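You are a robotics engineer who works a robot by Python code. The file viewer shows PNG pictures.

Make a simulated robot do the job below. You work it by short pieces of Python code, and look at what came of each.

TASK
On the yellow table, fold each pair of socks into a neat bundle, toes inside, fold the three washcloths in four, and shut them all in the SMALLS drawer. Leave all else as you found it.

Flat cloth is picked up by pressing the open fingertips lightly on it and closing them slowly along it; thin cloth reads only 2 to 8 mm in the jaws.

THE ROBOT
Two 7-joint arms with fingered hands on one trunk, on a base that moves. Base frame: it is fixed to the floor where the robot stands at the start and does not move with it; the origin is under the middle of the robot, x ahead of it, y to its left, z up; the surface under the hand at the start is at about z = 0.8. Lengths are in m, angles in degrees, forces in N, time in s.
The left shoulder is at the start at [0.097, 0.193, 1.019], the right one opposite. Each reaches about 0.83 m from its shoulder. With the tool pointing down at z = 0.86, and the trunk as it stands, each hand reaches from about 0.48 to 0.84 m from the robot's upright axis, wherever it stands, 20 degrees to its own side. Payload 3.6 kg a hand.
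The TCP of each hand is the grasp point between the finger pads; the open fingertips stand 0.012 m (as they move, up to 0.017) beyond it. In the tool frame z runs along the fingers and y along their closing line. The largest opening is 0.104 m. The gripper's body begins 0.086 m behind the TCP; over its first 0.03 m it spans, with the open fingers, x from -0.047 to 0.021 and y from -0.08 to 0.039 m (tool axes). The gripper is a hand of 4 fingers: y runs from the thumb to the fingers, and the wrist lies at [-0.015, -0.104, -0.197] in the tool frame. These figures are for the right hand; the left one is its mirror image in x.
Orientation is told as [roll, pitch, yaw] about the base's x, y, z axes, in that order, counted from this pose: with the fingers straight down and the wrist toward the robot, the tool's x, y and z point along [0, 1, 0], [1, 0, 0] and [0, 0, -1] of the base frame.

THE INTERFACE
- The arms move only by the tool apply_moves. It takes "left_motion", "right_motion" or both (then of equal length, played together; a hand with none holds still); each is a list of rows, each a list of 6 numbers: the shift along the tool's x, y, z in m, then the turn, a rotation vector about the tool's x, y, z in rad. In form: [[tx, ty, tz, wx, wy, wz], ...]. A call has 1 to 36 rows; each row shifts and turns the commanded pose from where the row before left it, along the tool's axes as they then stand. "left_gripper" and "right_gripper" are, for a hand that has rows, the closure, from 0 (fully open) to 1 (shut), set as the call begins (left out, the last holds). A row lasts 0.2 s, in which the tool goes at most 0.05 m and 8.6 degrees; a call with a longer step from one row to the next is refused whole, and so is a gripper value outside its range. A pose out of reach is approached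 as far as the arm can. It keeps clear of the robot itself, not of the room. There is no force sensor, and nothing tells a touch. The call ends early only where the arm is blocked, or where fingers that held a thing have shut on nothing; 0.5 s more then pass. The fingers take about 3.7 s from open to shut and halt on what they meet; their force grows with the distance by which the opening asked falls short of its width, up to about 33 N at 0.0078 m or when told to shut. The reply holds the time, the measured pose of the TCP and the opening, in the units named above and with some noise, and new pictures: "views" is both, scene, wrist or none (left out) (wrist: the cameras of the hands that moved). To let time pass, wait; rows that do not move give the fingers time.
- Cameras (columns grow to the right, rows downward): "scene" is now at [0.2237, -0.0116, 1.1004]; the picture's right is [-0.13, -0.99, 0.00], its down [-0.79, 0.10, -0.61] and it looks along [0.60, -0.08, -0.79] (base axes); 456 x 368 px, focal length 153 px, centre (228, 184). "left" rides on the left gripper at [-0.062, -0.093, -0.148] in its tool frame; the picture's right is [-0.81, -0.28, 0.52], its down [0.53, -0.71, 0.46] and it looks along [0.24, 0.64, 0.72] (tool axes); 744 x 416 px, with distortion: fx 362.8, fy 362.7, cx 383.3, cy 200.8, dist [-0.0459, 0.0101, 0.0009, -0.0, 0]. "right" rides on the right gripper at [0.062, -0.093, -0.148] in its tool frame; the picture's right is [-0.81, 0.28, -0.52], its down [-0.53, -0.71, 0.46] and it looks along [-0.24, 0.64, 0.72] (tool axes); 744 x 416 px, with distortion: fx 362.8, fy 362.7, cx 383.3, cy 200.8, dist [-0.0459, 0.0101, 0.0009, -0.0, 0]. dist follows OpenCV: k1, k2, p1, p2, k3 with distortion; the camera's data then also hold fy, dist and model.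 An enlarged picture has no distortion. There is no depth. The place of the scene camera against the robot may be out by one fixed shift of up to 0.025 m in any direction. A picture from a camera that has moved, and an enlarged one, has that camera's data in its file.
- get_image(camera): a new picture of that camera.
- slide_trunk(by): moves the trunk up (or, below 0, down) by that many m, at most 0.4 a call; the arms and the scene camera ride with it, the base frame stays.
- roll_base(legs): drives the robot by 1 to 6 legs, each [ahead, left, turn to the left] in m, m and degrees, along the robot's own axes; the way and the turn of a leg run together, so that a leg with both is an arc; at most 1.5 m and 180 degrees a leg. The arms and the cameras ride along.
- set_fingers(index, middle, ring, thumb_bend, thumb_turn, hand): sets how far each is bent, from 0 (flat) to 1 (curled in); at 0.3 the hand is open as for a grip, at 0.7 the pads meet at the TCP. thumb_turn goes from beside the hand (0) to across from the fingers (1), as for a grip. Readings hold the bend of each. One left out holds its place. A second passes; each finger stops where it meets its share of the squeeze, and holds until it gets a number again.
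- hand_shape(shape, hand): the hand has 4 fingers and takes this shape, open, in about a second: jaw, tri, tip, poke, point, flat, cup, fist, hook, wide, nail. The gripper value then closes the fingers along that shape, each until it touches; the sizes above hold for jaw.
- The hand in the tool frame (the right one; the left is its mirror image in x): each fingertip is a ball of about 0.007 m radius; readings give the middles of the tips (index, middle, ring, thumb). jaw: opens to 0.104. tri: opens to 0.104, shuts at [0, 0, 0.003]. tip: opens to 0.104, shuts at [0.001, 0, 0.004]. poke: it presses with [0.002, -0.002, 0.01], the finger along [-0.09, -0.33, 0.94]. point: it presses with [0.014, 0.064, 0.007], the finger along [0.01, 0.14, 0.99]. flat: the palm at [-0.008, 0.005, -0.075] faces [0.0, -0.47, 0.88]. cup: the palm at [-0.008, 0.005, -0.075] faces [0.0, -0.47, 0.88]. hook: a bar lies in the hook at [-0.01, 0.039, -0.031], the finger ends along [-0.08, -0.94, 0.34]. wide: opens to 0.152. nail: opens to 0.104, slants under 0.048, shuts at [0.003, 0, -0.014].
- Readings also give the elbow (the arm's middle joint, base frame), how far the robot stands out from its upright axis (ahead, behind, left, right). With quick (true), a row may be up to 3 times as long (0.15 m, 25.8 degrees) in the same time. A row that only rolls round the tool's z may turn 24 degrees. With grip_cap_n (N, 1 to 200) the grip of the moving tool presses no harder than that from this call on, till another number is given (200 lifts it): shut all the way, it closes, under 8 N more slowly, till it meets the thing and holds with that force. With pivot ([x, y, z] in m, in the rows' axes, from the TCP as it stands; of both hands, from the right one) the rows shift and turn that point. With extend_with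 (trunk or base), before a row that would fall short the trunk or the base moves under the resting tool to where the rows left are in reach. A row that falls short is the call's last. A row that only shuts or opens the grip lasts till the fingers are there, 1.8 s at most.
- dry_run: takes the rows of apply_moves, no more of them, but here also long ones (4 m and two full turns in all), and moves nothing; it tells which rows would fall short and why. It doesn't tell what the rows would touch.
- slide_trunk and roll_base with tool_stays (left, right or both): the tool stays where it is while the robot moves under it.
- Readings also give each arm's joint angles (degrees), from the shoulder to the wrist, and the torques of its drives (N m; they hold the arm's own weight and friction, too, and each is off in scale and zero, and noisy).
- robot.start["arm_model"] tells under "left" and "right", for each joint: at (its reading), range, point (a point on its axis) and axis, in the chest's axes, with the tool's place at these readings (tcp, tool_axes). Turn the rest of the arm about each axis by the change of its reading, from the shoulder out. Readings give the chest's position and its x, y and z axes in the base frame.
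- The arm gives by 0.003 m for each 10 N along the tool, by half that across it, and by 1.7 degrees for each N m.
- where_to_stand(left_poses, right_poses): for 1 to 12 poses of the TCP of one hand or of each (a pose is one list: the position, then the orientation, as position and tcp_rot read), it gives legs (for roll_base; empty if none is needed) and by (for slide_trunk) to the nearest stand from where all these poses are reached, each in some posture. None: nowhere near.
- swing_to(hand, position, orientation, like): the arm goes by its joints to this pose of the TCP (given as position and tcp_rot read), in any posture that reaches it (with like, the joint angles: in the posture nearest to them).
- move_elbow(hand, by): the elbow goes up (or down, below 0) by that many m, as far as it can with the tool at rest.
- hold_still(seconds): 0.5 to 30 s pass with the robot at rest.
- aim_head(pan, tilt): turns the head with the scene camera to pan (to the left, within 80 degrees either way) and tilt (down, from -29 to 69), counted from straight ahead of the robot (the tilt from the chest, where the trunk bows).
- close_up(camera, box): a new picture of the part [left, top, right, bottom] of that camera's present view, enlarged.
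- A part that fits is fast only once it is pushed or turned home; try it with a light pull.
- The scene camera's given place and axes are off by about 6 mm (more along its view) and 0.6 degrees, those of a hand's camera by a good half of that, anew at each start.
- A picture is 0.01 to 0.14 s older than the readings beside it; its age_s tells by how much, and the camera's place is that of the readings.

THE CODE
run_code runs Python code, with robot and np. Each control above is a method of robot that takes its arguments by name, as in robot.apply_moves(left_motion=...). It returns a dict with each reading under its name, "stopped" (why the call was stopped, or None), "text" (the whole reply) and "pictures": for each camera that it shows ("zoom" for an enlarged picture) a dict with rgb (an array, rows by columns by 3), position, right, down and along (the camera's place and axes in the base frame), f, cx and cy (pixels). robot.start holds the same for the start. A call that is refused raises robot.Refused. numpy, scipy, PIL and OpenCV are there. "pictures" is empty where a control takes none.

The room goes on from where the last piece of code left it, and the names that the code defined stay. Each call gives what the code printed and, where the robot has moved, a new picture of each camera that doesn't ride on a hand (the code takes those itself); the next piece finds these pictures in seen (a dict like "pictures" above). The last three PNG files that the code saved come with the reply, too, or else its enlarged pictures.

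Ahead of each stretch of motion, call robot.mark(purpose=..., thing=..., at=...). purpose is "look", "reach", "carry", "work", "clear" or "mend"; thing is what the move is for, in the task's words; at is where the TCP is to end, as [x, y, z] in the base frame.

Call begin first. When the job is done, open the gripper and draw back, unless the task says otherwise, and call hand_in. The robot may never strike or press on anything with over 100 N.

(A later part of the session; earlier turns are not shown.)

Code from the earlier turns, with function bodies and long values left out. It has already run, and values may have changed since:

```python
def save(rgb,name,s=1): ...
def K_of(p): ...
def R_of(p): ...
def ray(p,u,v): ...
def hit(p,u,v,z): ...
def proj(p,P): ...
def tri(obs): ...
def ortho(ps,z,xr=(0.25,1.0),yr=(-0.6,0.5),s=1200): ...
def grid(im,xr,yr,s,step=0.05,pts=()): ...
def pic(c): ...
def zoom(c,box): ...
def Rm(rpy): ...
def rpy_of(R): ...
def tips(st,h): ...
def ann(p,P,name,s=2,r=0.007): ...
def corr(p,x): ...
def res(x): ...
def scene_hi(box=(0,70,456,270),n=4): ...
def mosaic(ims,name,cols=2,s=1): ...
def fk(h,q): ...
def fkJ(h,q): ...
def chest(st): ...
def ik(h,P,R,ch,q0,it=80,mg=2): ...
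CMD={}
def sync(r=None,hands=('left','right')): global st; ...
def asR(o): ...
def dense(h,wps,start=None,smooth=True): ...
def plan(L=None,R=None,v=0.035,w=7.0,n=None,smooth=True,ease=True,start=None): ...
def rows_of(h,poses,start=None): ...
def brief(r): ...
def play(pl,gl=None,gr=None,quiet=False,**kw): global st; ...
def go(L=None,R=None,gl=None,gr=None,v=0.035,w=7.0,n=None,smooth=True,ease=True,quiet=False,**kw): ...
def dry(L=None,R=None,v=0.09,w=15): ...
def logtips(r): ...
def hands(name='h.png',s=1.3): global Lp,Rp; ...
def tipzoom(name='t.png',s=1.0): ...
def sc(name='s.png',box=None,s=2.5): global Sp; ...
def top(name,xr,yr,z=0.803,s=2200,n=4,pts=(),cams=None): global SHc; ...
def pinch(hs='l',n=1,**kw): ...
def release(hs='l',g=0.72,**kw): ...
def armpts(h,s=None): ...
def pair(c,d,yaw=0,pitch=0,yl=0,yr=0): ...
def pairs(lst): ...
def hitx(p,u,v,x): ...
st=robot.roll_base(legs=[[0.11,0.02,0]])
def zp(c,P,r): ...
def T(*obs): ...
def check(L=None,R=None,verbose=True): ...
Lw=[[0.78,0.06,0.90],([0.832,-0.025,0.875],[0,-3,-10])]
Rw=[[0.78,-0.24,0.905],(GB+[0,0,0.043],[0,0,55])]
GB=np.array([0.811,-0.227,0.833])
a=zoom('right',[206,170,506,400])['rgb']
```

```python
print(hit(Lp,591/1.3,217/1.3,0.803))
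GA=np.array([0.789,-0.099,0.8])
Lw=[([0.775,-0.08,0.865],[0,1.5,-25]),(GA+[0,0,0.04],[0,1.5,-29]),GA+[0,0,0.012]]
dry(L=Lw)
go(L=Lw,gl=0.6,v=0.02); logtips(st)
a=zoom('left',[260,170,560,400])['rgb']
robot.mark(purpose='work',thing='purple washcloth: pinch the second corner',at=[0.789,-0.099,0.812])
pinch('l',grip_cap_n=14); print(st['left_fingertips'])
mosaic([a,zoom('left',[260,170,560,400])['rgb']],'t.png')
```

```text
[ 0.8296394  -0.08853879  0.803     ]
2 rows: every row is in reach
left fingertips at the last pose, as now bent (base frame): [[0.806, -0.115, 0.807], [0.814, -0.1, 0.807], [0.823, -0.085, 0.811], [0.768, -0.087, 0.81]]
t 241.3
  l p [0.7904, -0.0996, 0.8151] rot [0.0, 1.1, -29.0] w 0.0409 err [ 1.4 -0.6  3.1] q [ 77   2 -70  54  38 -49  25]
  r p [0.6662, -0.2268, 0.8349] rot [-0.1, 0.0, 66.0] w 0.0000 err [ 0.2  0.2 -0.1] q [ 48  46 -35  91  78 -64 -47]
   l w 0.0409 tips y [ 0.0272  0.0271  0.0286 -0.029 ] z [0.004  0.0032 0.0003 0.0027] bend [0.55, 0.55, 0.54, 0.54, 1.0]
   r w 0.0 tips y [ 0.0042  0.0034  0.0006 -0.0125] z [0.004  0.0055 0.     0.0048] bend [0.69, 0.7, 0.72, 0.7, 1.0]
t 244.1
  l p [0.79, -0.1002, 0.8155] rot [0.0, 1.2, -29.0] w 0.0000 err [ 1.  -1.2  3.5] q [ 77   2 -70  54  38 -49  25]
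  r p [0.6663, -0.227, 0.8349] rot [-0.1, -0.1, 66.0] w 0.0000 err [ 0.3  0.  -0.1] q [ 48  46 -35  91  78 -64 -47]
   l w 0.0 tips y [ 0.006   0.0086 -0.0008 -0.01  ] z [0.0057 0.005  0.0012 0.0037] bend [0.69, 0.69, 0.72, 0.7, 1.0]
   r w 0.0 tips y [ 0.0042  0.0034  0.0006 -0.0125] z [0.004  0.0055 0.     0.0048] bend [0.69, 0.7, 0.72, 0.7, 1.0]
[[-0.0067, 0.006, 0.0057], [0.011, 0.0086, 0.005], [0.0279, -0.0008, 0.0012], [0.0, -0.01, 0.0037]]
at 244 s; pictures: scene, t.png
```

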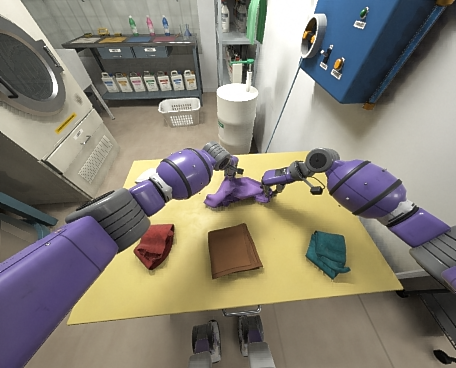

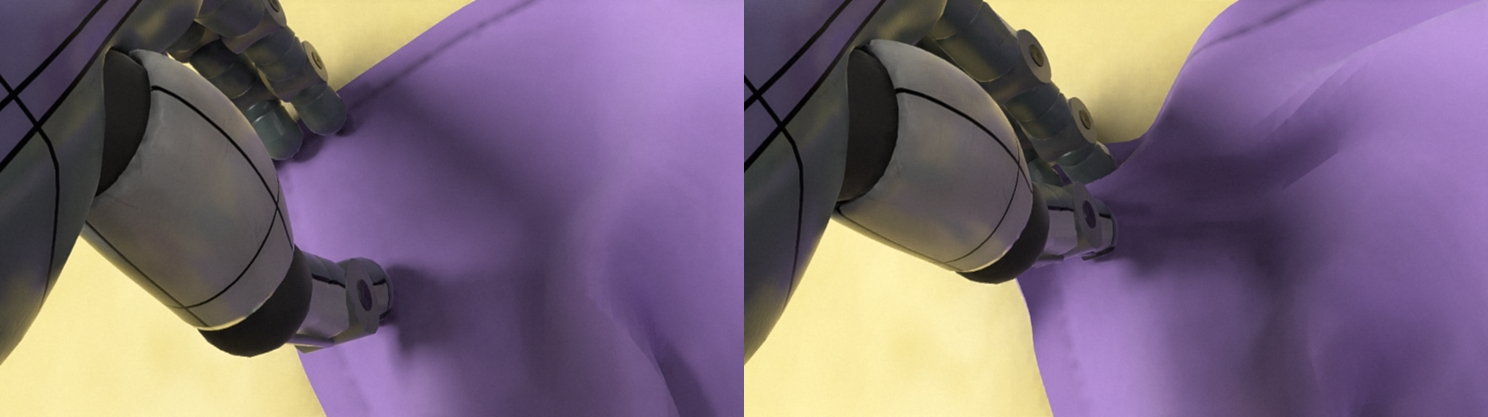

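```python
robot.mark(purpose='carry',thing='purple washcloth: lift to hang',at=[0.69,-0.155,1.11])
Lw=[[0.778,-0.08,0.86],([0.735,-0.005,0.98],[0,-8,-22]),([0.70,0.05,1.11],[0,-18,-15])]
Rw=[[0.668,-0.222,0.875],([0.68,-0.19,0.985],[0,-8,58]),([0.69,-0.155,1.11],[0,-18,50])]
check(L=Lw,R=Rw); dry(L=Lw,R=Rw)
```

```text
left clear: wall 0.426 box 0.339 table 0.166 ikerr 0.0001 q [ 84  40 -53 128  36 -87  53] elbow [0.47 0.35 1.14]
right clear: wall 0.070 box 0.146 table 0.182 ikerr 0.0000 q [ 66  48 -24 116  77 -71  -4] elbow [ 0.41 -0.44  1.1 ]
4 rows: every row is in reach
left fingertips at the last pose, as now bent (base frame): [[0.705, 0.042, 1.107], [0.712, 0.059, 1.108], [0.708, 0.077, 1.109], [0.692, 0.053, 1.103]]
right fingertips at the last pose, as now bent (base frame): [[0.691, -0.148, 1.107], [0.702, -0.158, 1.106], [0.712, -0.172, 1.11], [0.685, -0.163, 1.102]]
at 244 s; pictures: scene
```

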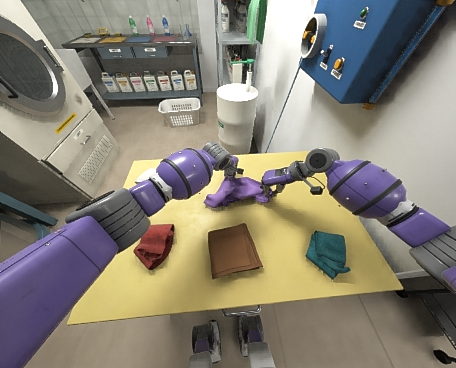

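```python
go(L=Lw,R=Rw,v=0.025); logtips(st); print(st['right_elbow'])
hands(); sc(box=[150,110,310,239],s=2.4)
```

```text
t 247.6
  l p [0.7, 0.0494, 1.1104] rot [-0.2, -18.1, -14.9] w 0.0000 err [-0.  -0.6  0.4] q [ 83  40 -53 128  36 -87  53]
  r p [0.6896, -0.1522, 1.1106] rot [0.2, -18.2, 50.4] w 0.0000 err [-0.4  2.8  0.6] q [ 65  48 -24 116  77 -71  -4]
   l w 0.0 tips y [ 0.0067  0.0086 -0.0008 -0.0079] z [0.0045 0.005  0.0012 0.0042] bend [0.67, 0.68, 0.72, 0.7, 1.0]
   r w 0.0 tips y [ 0.0042  0.0042 -0.0017 -0.0124] z [ 0.004   0.006  -0.0002  0.0035] bend [0.68, 0.7, 0.72, 0.7, 1.0]
[0.413, -0.437, 1.103]
at 250 s; pictures: scene, h.png, s.png
```

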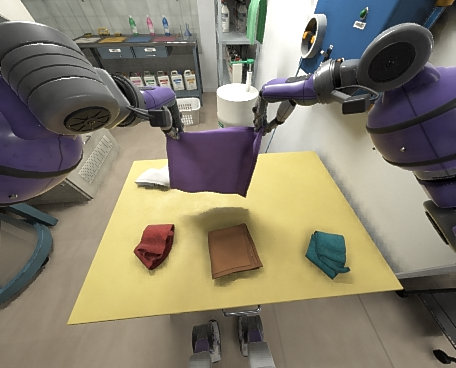

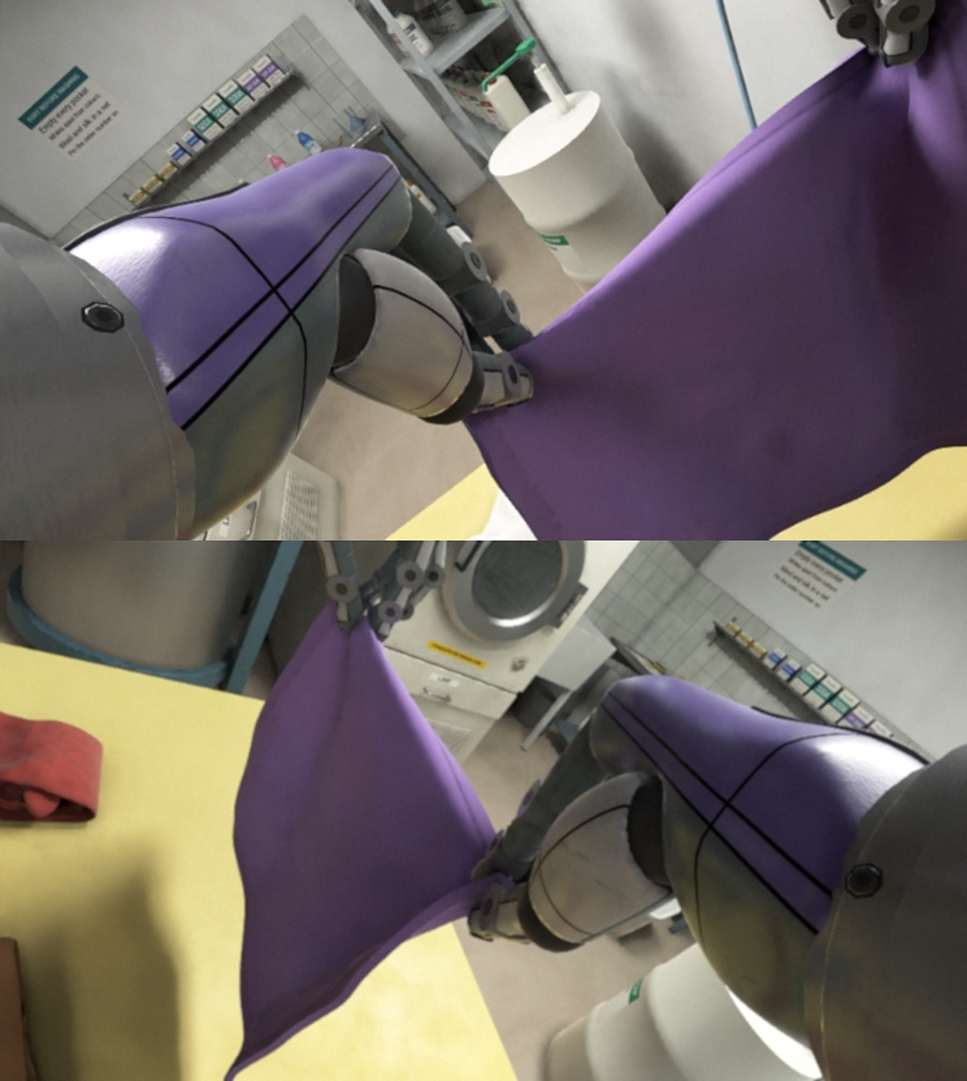

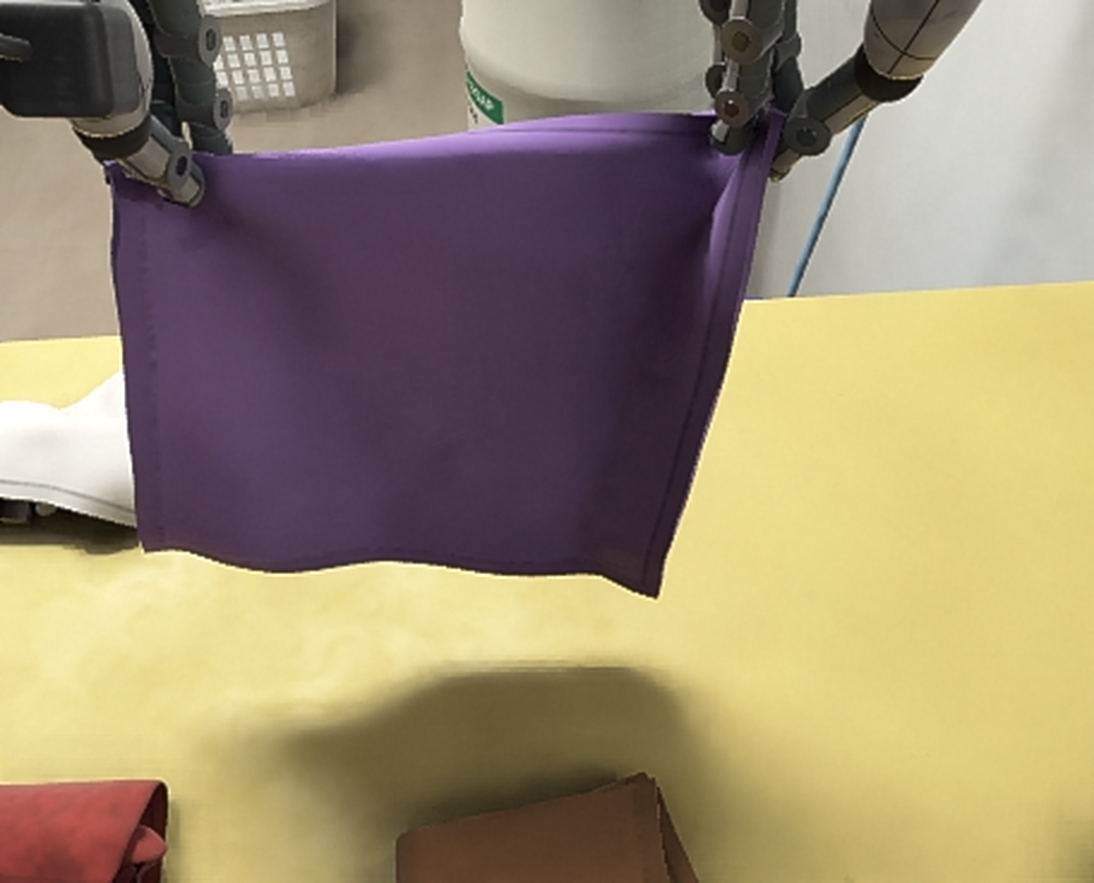

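```python
print('BR',T((Sp,2.4,657,597),(Rp,1.3,228,1078-540)))
for x in (0.67,0.685,0.70): print(hitx(Sp,145/2.4,550/2.4,x).round(3),hitx(Sp,400/2.4,563/2.4,x).round(3))
print('left edge',T((Sp,2.4,145,550),(Rp,1.3,262,712-540)))
Lw=[([0.65,0.035,1.095],[0,-18,-10]),([0.665,0.035,1.06],[0,-14,-8]),([0.74,0.035,0.995],[0,-8,-6]),([0.795,0.035,0.94],[0,-5,-5])]
Rw=[([0.655,-0.175,1.095],[0,-12,70]),([0.67,-0.175,1.06],[0,-8,75]),([0.745,-0.175,0.995],[0,-3,75]),([0.80,-0.175,0.94],[0,0,75])]
check(L=Lw,R=Rw); dry(L=Lw,R=Rw)
```

```text
BR (array([ 0.657, -0.131,  0.857]), array([7.8, 7.8]))
[0.67  0.117 0.917] [ 0.67  -0.002  0.883]
[0.685 0.125 0.896] [0.685 0.    0.861]
[0.7   0.133 0.876] [0.7   0.002 0.839]
left edge (array([0.676, 0.114, 0.953]), array([26.5, 26.5]))
left clear: wall 0.550 box 0.416 table 0.221 ikerr 0.0004 q [ 78  25 -63  91  28 -73  52] elbow [0.49 0.28 1.09]
right clear: wall 0.066 box 0.094 table 0.231 ikerr 0.0002 q [ 81  26 -41  55  80 -80 -61] elbow [ 0.5  -0.33  1.11]
4 rows: every row is in reach
left fingertips at the last pose, as now bent (base frame): [[0.802, 0.028, 0.936], [0.805, 0.046, 0.936], [0.798, 0.063, 0.939], [0.787, 0.037, 0.935]]
right fingertips at the last pose, as now bent (base frame): [[0.797, -0.169, 0.936], [0.813, -0.173, 0.934], [0.826, -0.183, 0.94], [0.799, -0.186, 0.936]]
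at 251 s; pictures: scene
```

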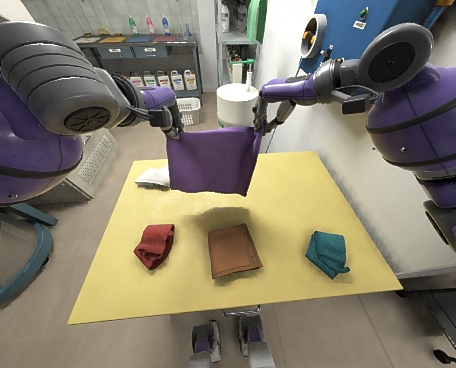

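```python
robot.mark(purpose='work',thing='purple washcloth: first fold',at=[0.66,-0.18,1.07])
Lw=[([0.65,0.03,1.04],[0,-15,-10])]; Rw=[([0.66,-0.18,1.07],[0,-10,75])]
check(L=Lw,R=Rw)
go(L=Lw,R=Rw,v=0.02,w=5); logtips(st); print(st['right_elbow'])
hands(); sc(box=[155,120,305,241],s=2.4)
```

```text
left clear: wall 0.545 box 0.430 table 0.227 ikerr 0.0000 q [ 75  36 -61 135  23 -95  64] elbow [0.46 0.34 1.1 ]
right clear: wall 0.074 box 0.149 table 0.234 ikerr 0.0000 q [ 67  48 -27 105  95 -83 -34] elbow [ 0.42 -0.44  1.11]
t 252.4
  l p [0.6507, 0.0296, 1.0412] rot [-0.3, -15.3, -10.0] w 0.0000 err [ 0.7 -0.4  1.2] q [ 75  36 -60 135  22 -95  64]
  r p [0.6603, -0.1775, 1.0706] rot [0.2, -10.4, 75.3] w 0.0000 err [0.3 2.5 0.6] q [ 67  48 -26 105  95 -83 -34]
   l w 0.0 tips y [ 0.0067  0.0086 -0.0008 -0.0079] z [0.0045 0.005  0.0012 0.0042] bend [0.67, 0.69, 0.72, 0.7, 1.0]
   r w 0.0 tips y [ 0.0042  0.0042 -0.0022 -0.0114] z [ 0.004   0.006  -0.0011  0.0033] bend [0.68, 0.69, 0.72, 0.7, 1.0]
[0.4171, -0.436, 1.106]
at 254 s; pictures: scene, h.png, s.png
```

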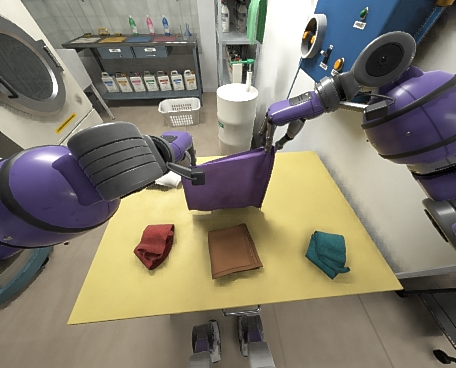

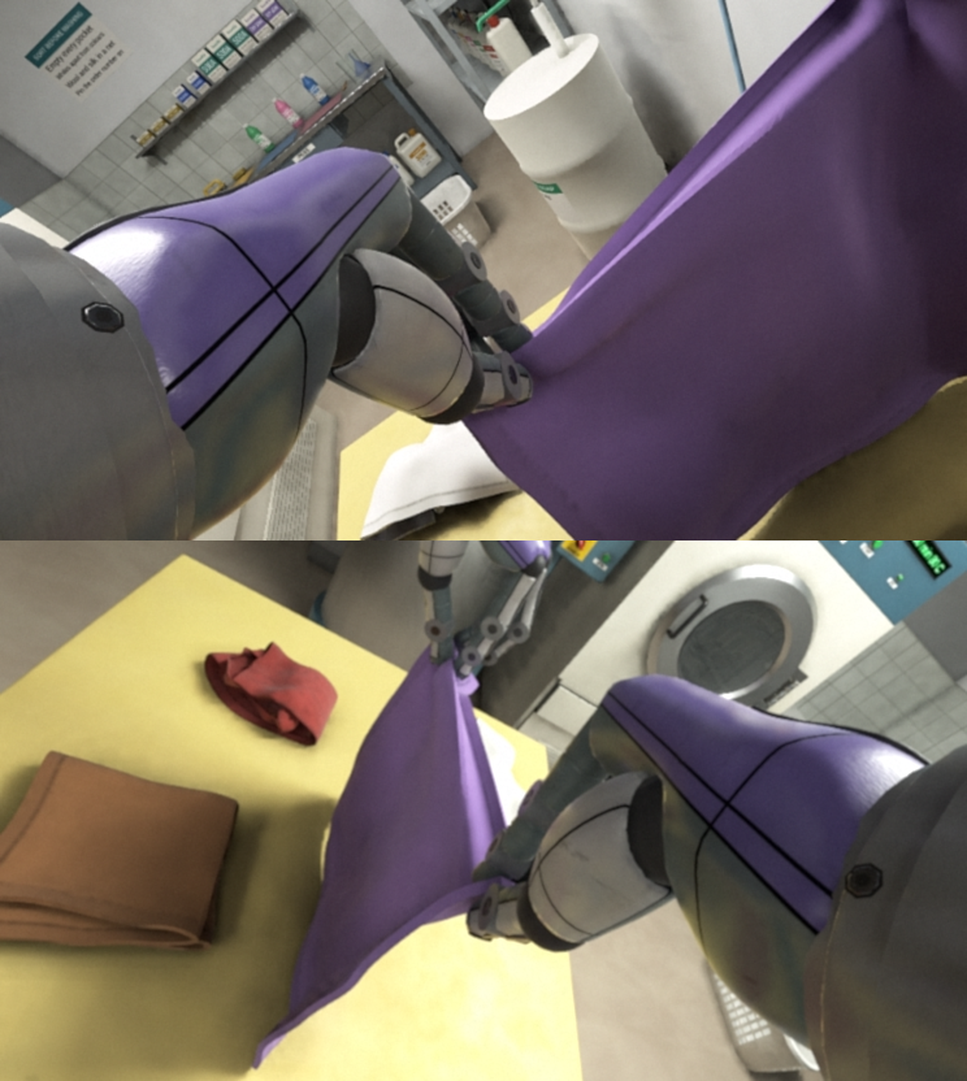

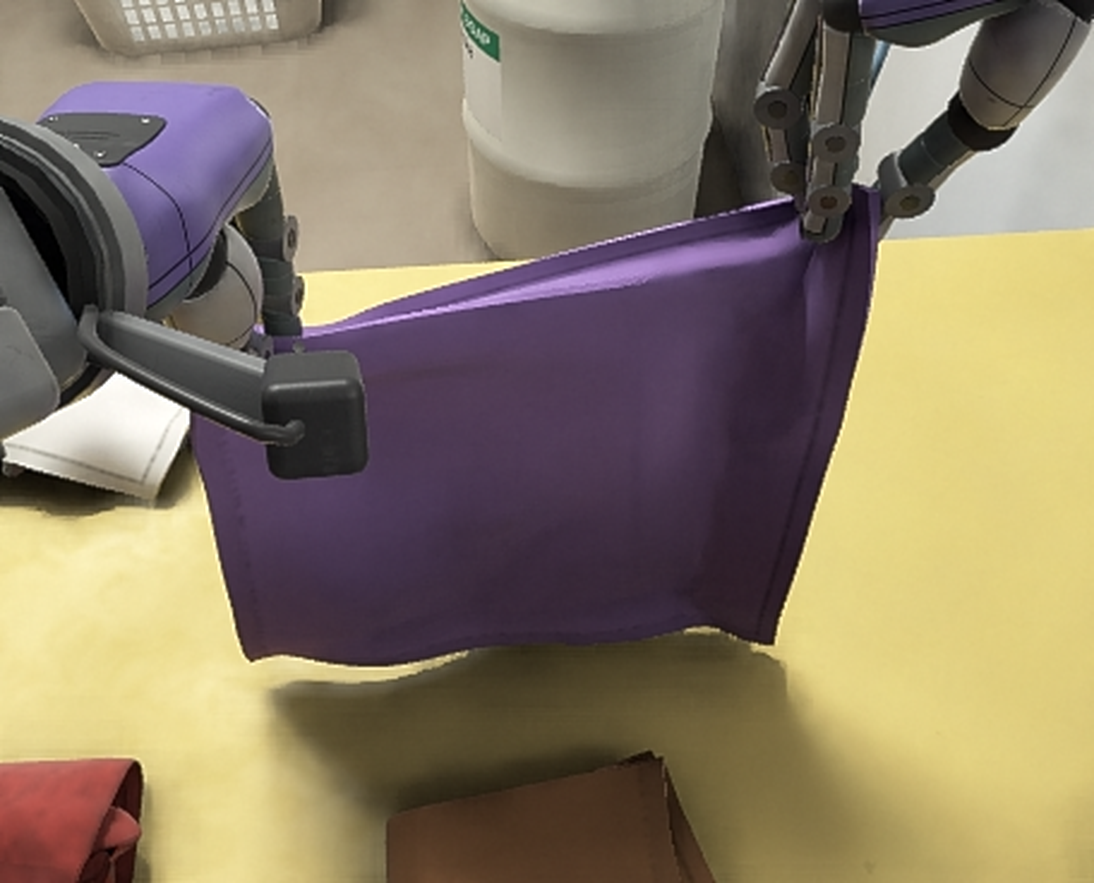

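```python
print(CMD)
print(brief(st))
```

```text
{'left': (array([0.65, 0.03, 1.04]), array([[ 1.73648178e-01,  9.51251243e-01,  2.54887002e-01],
       [ 9.84807753e-01, -1.67731259e-01, -4.49434555e-02],
       [ 5.55111512e-17,  2.58819045e-01, -9.65925826e-01]])), 'right': (array([ 0.66, -0.18,  1.07]), array([[-9.65925826e-01,  2.54887002e-01,  4.49434555e-02],
       [ 2.58819045e-01,  9.51251243e-01,  1.67731259e-01],
       [-1.73472348e-17,  1.73648178e-01, -9.84807753e-01]]))}
t 252.4
  l p [0.6507, 0.0296, 1.0412] rot [-0.3, -15.3, -10.0] w 0.0000 err [ 0.7 -0.4  1.2] q [ 75  36 -60 135  22 -95  64]
  r p [0.6603, -0.1775, 1.0706] rot [0.2, -10.4, 75.3] w 0.0000 err [0.3 2.5 0.6] q [ 67  48 -26 105  95 -83 -34]
None
at 254 s; pictures: none, as the robot has not moved
```

```python
sc('s.png',None,2.5); hands()
```

```text
at 254 s; pictures: s.png, h.png
```

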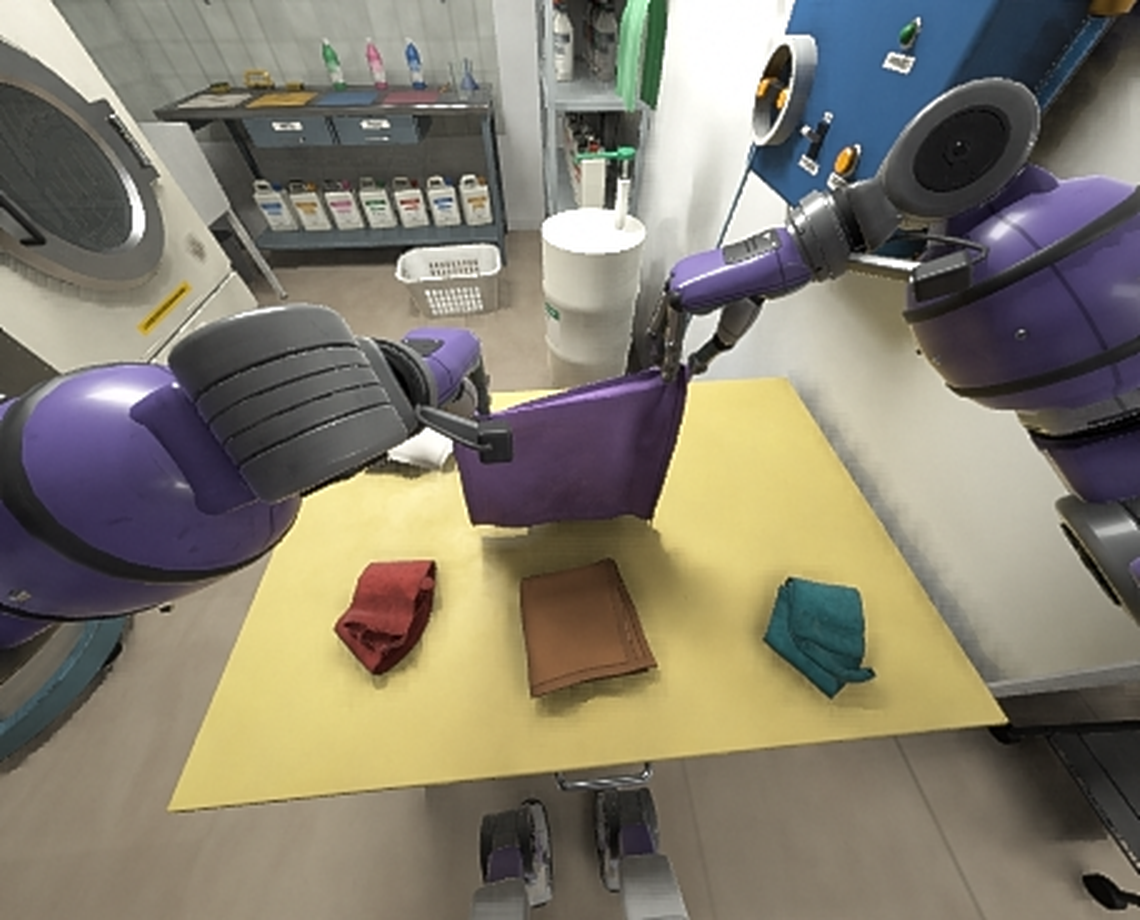

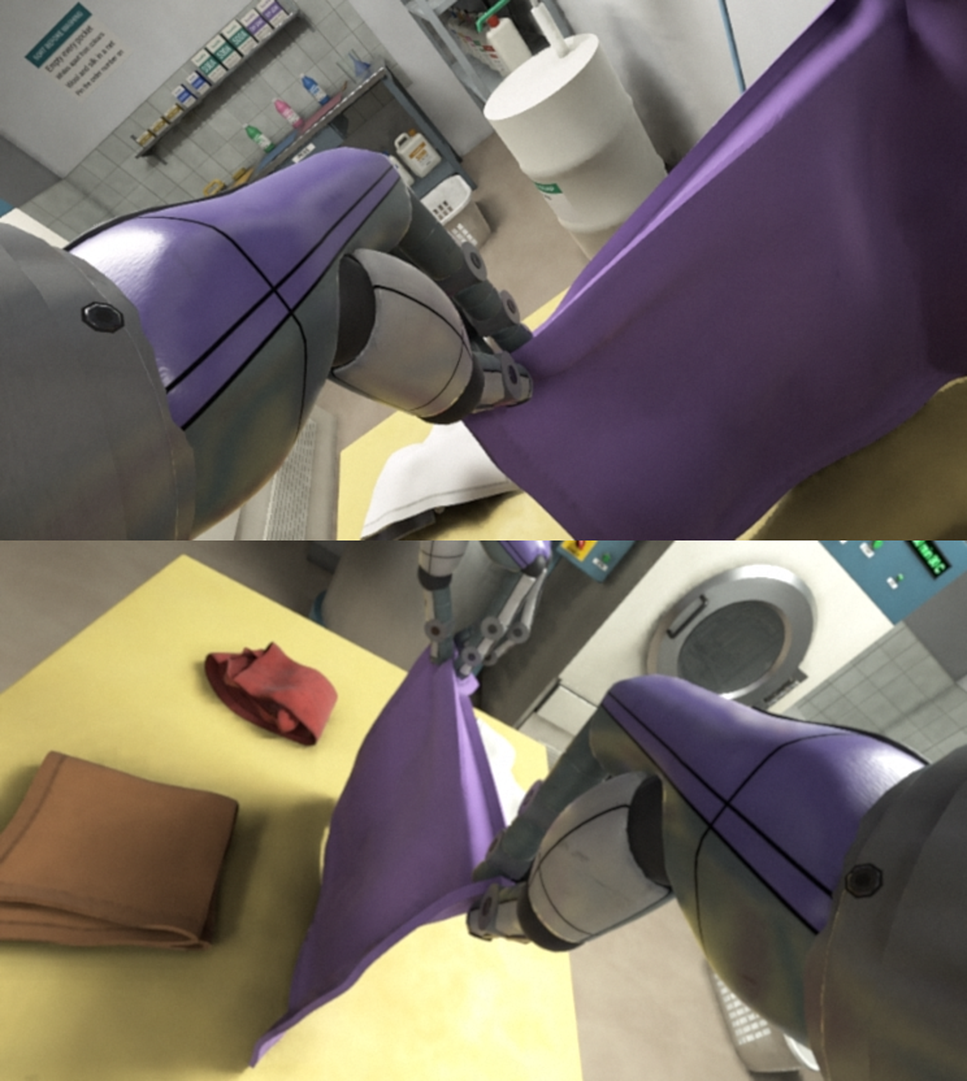

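```python
L=[(0.657,0.03,1.018),((0.725,0.03,0.965),[0,-18,-10]),((0.785,0.03,0.912),[0,-20,-10])]
R=[(0.663,-0.178,1.048),((0.73,-0.178,0.995),[0,-10,75]),((0.79,-0.178,0.94),[0,-10,75])]
r=dry(L=L,R=R); check(L=L,R=R)
```

```text
Traceback (most recent call last):
  File "code9", line 27, in plan
    D={h:dense(h,x,None if start is None else start[h]) for h,x in (('left',L),('right',R)) if x is not None}
         ~~~~~^^^^^^^^^^^^^^^^^^^^^^^^^^^^^^^^^^^^^^^^^
  File "code9", line 20, in dense
    if isinstance(w,tuple): Ps.append(np.array(w[0],float)); Rs.append(asR(w[1]))
                                                                       ~~~^^^^^^
  File "code9", line 15, in asR
    o=np.array(o,float); return o if o.shape==(3,3) else Rm(o)
                                                         ~~^^^
  File "code4", line 3, in Rm
    def Rm(rpy): return Rot.from_euler('xyz',rpy,degrees=True).as_matrix()@R_0
                        ~~~~~~~~~~~~~~^^^^^^^^^^^^^^^^^^^^^^^^
ValueError: Expected `angles` to be at most 2-dimensional with width equal to number of axes specified, got () for shape
at 254 s; pictures: none, as the robot has not moved
```

```python
L=[[0.657,0.03,1.018],([0.725,0.03,0.965],[0,-18,-10]),([0.785,0.03,0.912],[0,-20,-10])]
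R=[[0.663,-0.178,1.048],([0.73,-0.178,0.995],[0,-10,75]),([0.79,-0.178,0.94],[0,-10,75])]
r=dry(L=L,R=R); check(L=L,R=R)
if 'short' not in r['text'] or 'No row' in r['text'] or 'no row' in r['text']:
    robot.mark(purpose='work',thing='purple washcloth',at=[0.79,-0.178,0.94])
    go(L=L,R=R,v=0.022)
    sc('s.png',[130,90,330,250],1.0); hands()
```

```text
3 rows: every row is in reach
left fingertips at the last pose, as now bent (base frame): [[0.792, 0.022, 0.91], [0.796, 0.04, 0.91], [0.791, 0.058, 0.911], [0.779, 0.033, 0.905]]
right fingertips at the last pose, as now bent (base frame): [[0.788, -0.172, 0.937], [0.803, -0.176, 0.935], [0.816, -0.186, 0.941], [0.788, -0.188, 0.934]]
left clear: wall 0.545 box 0.419 table 0.188 ikerr 0.0000 q [ 69  31 -66  99   7 -59  61] elbow [0.45 0.31 1.06]
right clear: wall 0.080 box 0.066 table 0.216 ikerr 0.0002 q [ 75  29 -35  59  87 -78 -65] elbow [ 0.48 -0.35  1.09]
t 256.7
  l p [0.7862, 0.0297, 0.9132] rot [0.0, -20.2, -9.8] w 0.0000 err [ 1.2 -0.3  1.2] q [ 69  30 -66  99   7 -60  61]
  r p [0.7901, -0.176, 0.9414] rot [0.2, -10.4, 75.3] w 0.0000 err [0.1 2.  1.4] q [ 75  28 -34  59  87 -78 -65]
at 257 s; pictures: scene, s.png, h.png
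```

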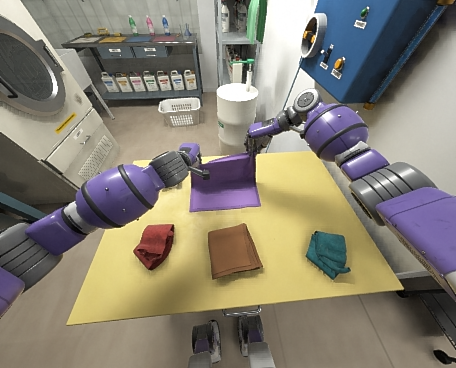

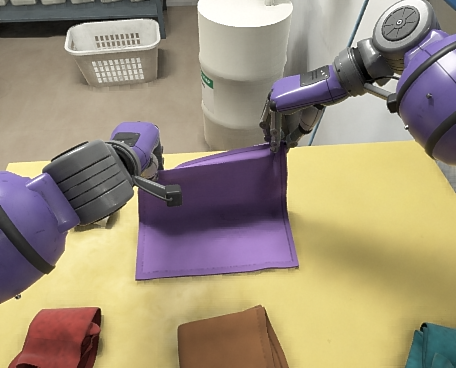

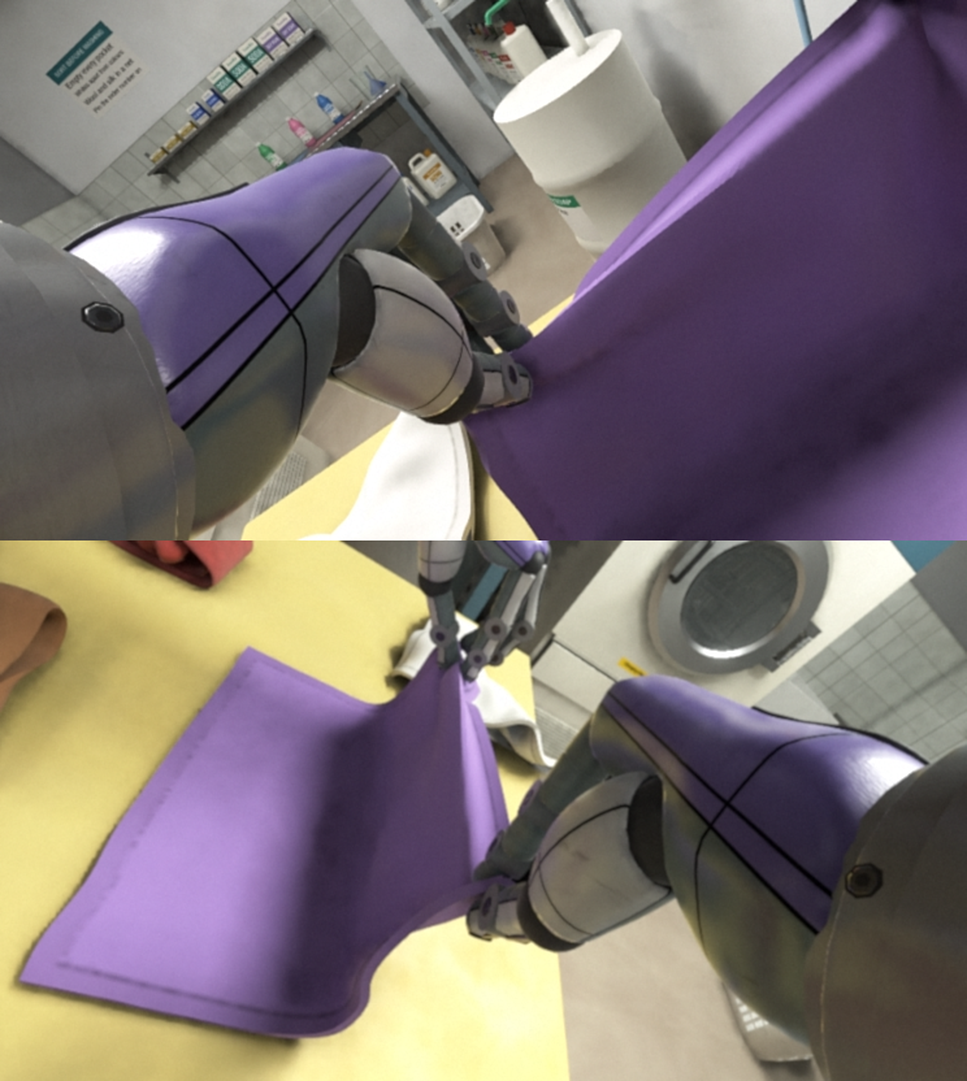

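```python
print('scene', hit(Sp,136,280,0.803).round(3), hit(Sp,299,266,0.803).round(3))
print('right', hit(Rp,247/1.3,(647-540)/1.3,0.803).round(3), hit(Rp,20/1.3,(981-540)/1.3,0.803).round(3))
mosaic([zp('right',st['left_position'],0.09)['rgb'],zp('right',st['right_position'],0.07)['rgb'],zp('left',st['right_position'],0.08)['rgb'],zp('scene',[0.79,-0.07,0.92],0.16)['rgb']],'m.png',2,1.0)
```

```text
scene [0.642 0.079 0.803] [ 0.635 -0.196  0.803]
right [0.648 0.083 0.803] [ 0.643 -0.194  0.803]
at 257 s; pictures: m.png
```

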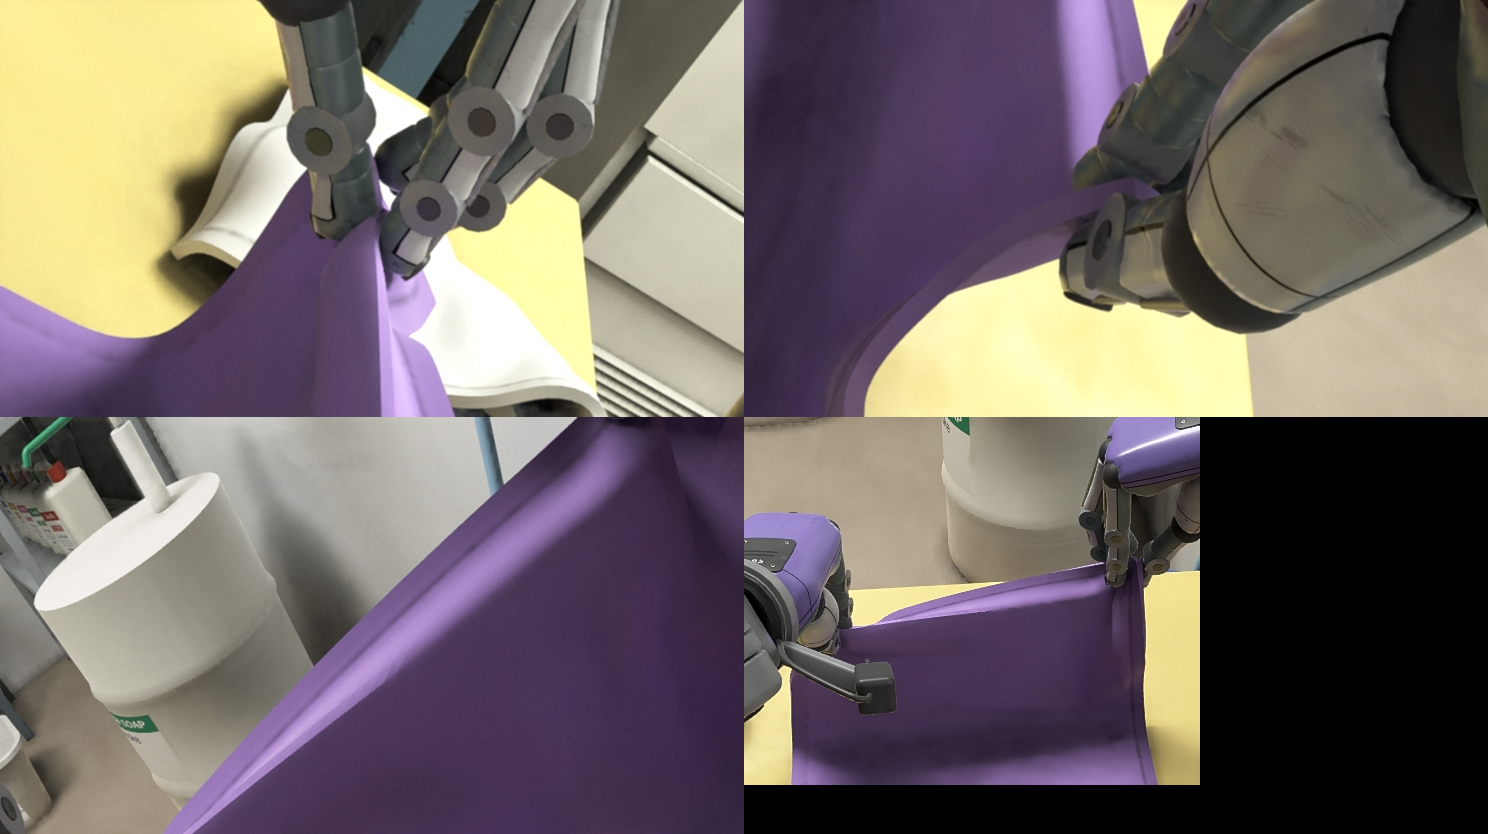

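```python
L=[([0.765,0.031,0.893],[0,-25,-10]),([0.728,0.033,0.868],[0,-33,-8]),([0.697,0.034,0.838],[0,-38,-6])]
R=[([0.762,-0.178,0.922],[-3,-7,78]),([0.712,-0.178,0.892],[-8,-3,83]),([0.668,-0.178,0.846],[-12,0,86])]
print(Rm([-12,0,86]).round(2))
r=dry(L=L,R=R); check(L=L,R=R)
R2=[([0.762,-0.178,0.922],[3,-7,78]),([0.712,-0.178,0.892],[8,-3,83]),([0.668,-0.178,0.846],[12,0,86])]
r=dry(L=L,R=R2); check(R=R2)
```

```text
[[-0.98  0.07  0.21]
 [ 0.07  1.   -0.01]
 [-0.21  0.   -0.98]]
2 rows: every row is in reach
left fingertips at the last pose, as now bent (base frame): [[0.705, 0.027, 0.838], [0.708, 0.045, 0.839], [0.701, 0.062, 0.837], [0.693, 0.036, 0.829]]
right fingertips at the last pose, as now bent (base frame): [[0.666, -0.173, 0.841], [0.682, -0.174, 0.842], [0.694, -0.182, 0.852], [0.669, -0.189, 0.842]]
left clear: wall 0.546 box 0.431 table 0.059 ikerr 0.0001 q [ 43  32 -67 104 -43 -57  88] elbow [0.35 0.32 0.98]
right clear: wall 0.102 box 0.083 table 0.167 ikerr 0.0000 q [ 49  43 -37  96  76 -65 -63] elbow [ 0.38 -0.41  1.04]
2 rows: every row is in reach
left fingertips at the last pose, as now bent (base frame): [[0.705, 0.027, 0.838], [0.708, 0.045, 0.839], [0.701, 0.062, 0.837], [0.693, 0.036, 0.829]]
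right fingertips at the last pose, as now bent (base frame): [[0.664, -0.173, 0.843], [0.679, -0.174, 0.838], [0.695, -0.182, 0.841], [0.668, -0.189, 0.842]]
right clear: wall 0.148 box 0.073 table 0.166 ikerr 0.0000 q [ 63  33 -41  72  86 -85 -63] elbow [ 0.44 -0.37  1.05]
at 257 s; pictures: scene
```

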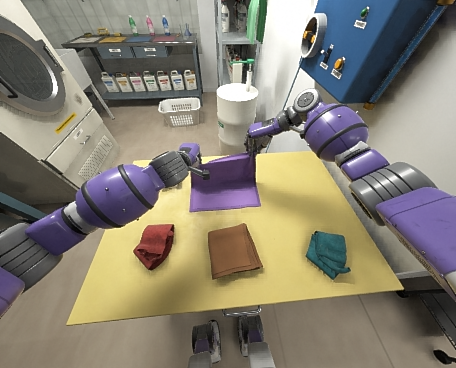

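```python
R=[([0.762,-0.178,0.922],[-5,-7,78]),([0.712,-0.178,0.892],[-12,-3,83]),([0.668,-0.178,0.846],[-18,0,86])]
check(L=L,R=R)
robot.mark(purpose='work',thing='purple washcloth',at=[0.668,-0.178,0.846])
go(L=L,R=R,v=0.022,w=5)
sc('s.png',[160,140,300,250],2.0); hands()
```

```text
left clear: wall 0.546 box 0.431 table 0.059 ikerr 0.0001 q [ 43  32 -67 104 -43 -57  88] elbow [0.35 0.32 0.98]
right clear: wall 0.094 box 0.086 table 0.165 ikerr 0.0000 q [ 46  45 -37 101  72 -60 -64] elbow [ 0.36 -0.42  1.04]
t 259.3
  l p [0.6975, 0.0331, 0.8396] rot [-0.1, -38.0, -6.1] w 0.0000 err [ 0.5 -0.9  1.6] q [ 44  32 -68 104 -43 -57  88]
  r p [0.6686, -0.1754, 0.8472] rot [-18.2, -0.4, 86.2] w 0.0000 err [0.6 2.6 1.2] q [ 46  45 -38 101  72 -59 -64]
at 259 s; pictures: scene, s.png, h.png
```

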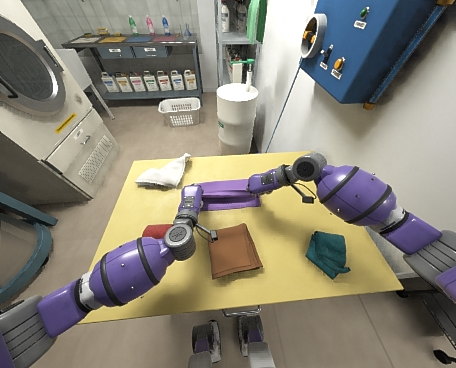

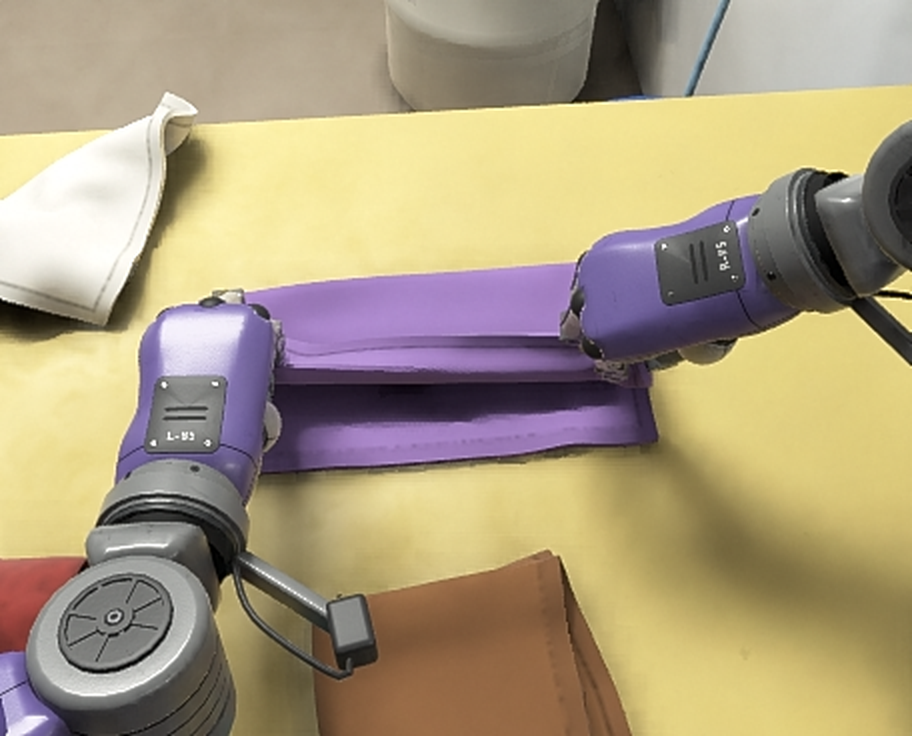

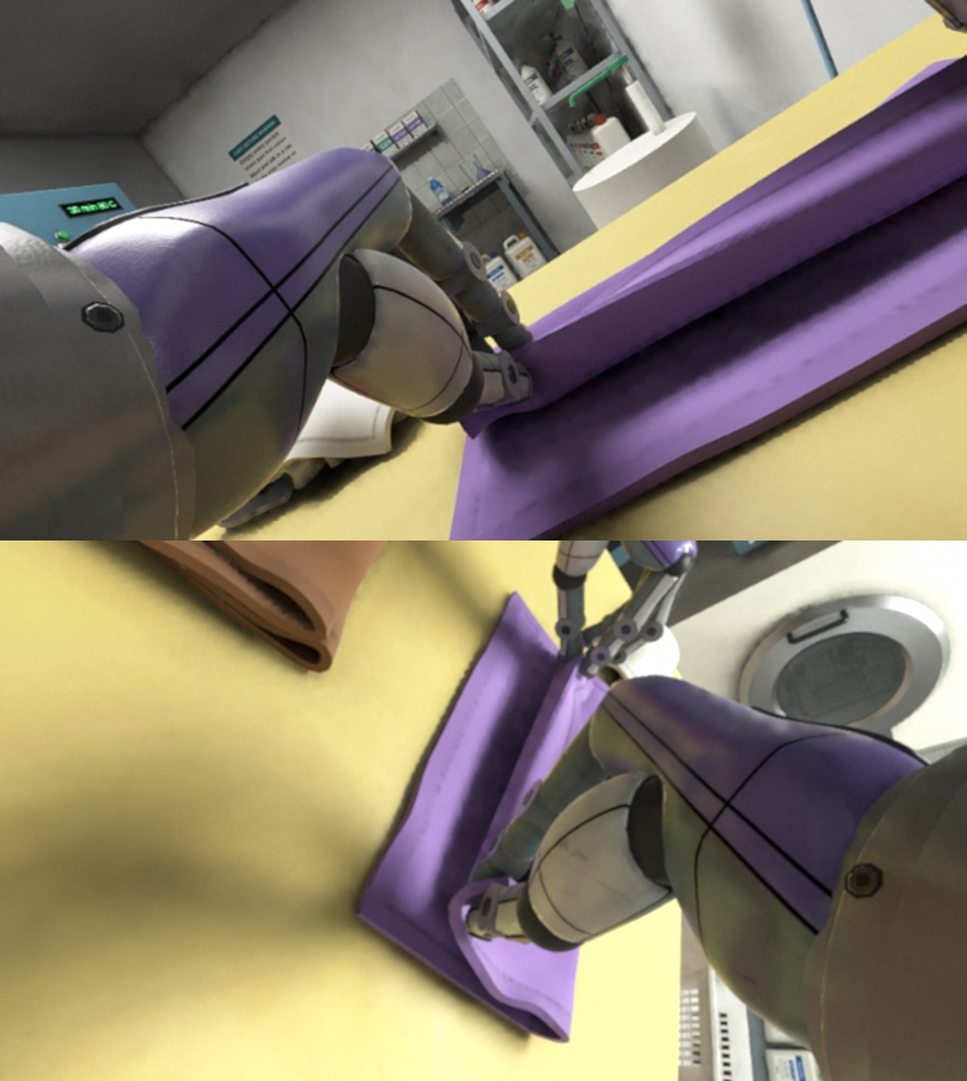

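```python
print('fold R',hit(Rp,568/1.3,(1036-540)/1.3,0.812).round(3),'corner R',hit(Rp,357/1.3,(914-540)/1.3,0.803).round(3),'corner L',hit(Rp,514/1.3,(593-540)/1.3,0.803).round(3))
for u,v in [(260,289),(400,273),(570,263)]: print('far',hit(Sp,u/2,v/2,0.815).round(3))
for u,v in [(290,385),(450,382),(600,380)]: print('ridge',hit(Sp,u/2,v/2,0.835).round(3))
for u,v in [(290,341),(450,337),(560,337)]: print('hem',hit(Sp,u/2,v/2,0.85).round(3))
mosaic([zp('right',st['left_position'],0.08)['rgb'],zp('right',np.array(st['right_position'])+[0.02,0,-0.02],0.09)['rgb'],zp('left',st['left_position'],0.07)['rgb'],zp('left',[0.69,-0.1,0.84],0.09)['rgb']],'m.png',2,1.0)
```

```text
fold R [ 0.779 -0.195  0.812] corner R [ 0.642 -0.194  0.803] corner L [0.649 0.082 0.803]
far [0.768 0.037 0.815]
far [ 0.77  -0.054  0.815]
far [ 0.765 -0.167  0.815]
ridge [0.68  0.018 0.835]
ridge [ 0.671 -0.075  0.835]
ridge [ 0.661 -0.162  0.835]
hem [0.701 0.016 0.85 ]
hem [ 0.692 -0.077  0.85 ]
hem [ 0.684 -0.141  0.85 ]
at 259 s; pictures: m.png
```

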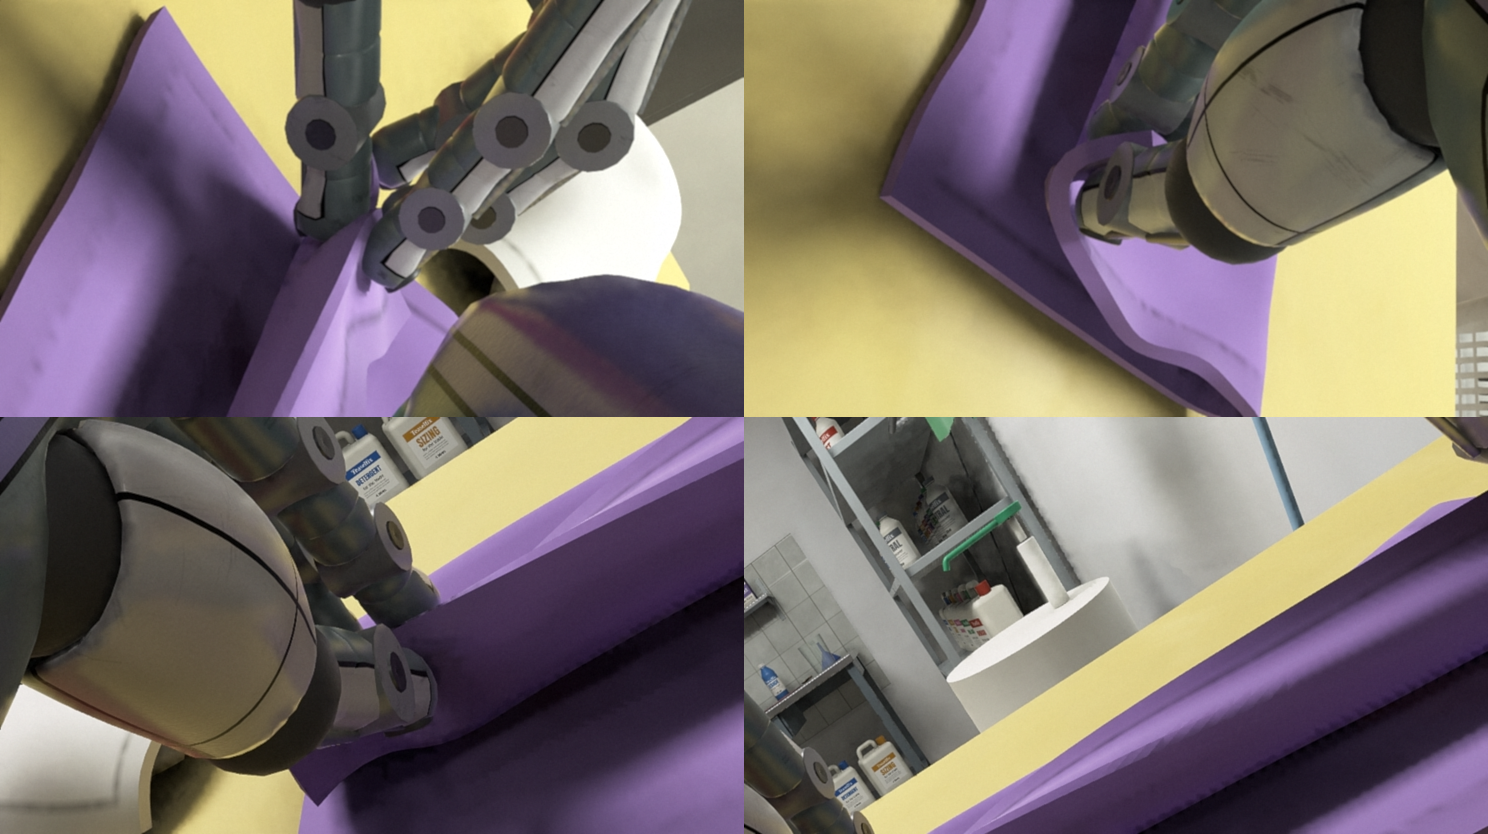

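```python
robot.mark(purpose='work',thing='purple washcloth',at=[0.64,-0.183,0.836])
release('l',0.66)
L=[([0.675,0.035,0.842],[0,-38,-6]),([0.635,0.038,0.846],[0,-34,-6])]
R=[([0.655,-0.181,0.843],[-21,0,86]),([0.641,-0.184,0.836],[-25,0,86])]
check(L=L,R=R)
go(L=L,R=R,v=0.018,w=5)
sc('s.png',[160,140,300,250],2.0); hands()
```

```text
t 260.5
  l p [0.6975, 0.0347, 0.8383] rot [0.2, -37.9, -6.1] w 0.0360 err [0.5 0.7 0.3] q [ 44  33 -68 104 -43 -57  88]
  r p [0.669, -0.1775, 0.8458] rot [-18.2, 0.0, 86.0] w 0.0000 err [ 1.   0.5 -0.2] q [ 46  45 -38 101  72 -59 -64]
   l w 0.036 tips y [ 0.025   0.0254  0.0245 -0.0264] z [ 0.0038  0.0041 -0.0007  0.003 ] bend [0.56, 0.56, 0.57, 0.56, 1.0]
   r w 0.0 tips y [ 0.0042  0.0034 -0.0034 -0.0114] z [ 0.004   0.0062 -0.0012  0.0033] bend [0.68, 0.7, 0.72, 0.7, 1.0]
left clear: wall 0.550 box 0.472 table 0.063 ikerr 0.0004 q [ 39  37 -70 117 -41 -64  83] elbow [0.33 0.34 0.99]
right clear: wall 0.073 box 0.209 table 0.151 ikerr 0.0000 q [ 37  50 -36 109  66 -49 -63] elbow [ 0.32 -0.44  1.04]
t 261.8
  l p [0.6355, 0.0381, 0.8459] rot [0.1, -34.2, -6.1] w 0.0362 err [ 0.5  0.1 -0.1] q [ 39  37 -70 117 -41 -64  84]
  r p [0.6419, -0.1834, 0.8357] rot [-25.1, 0.0, 86.0] w 0.0000 err [ 0.9  0.6 -0.3] q [ 37  50 -36 109  66 -49 -63]
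at 262 s; pictures: scene, s.png, h.png
```

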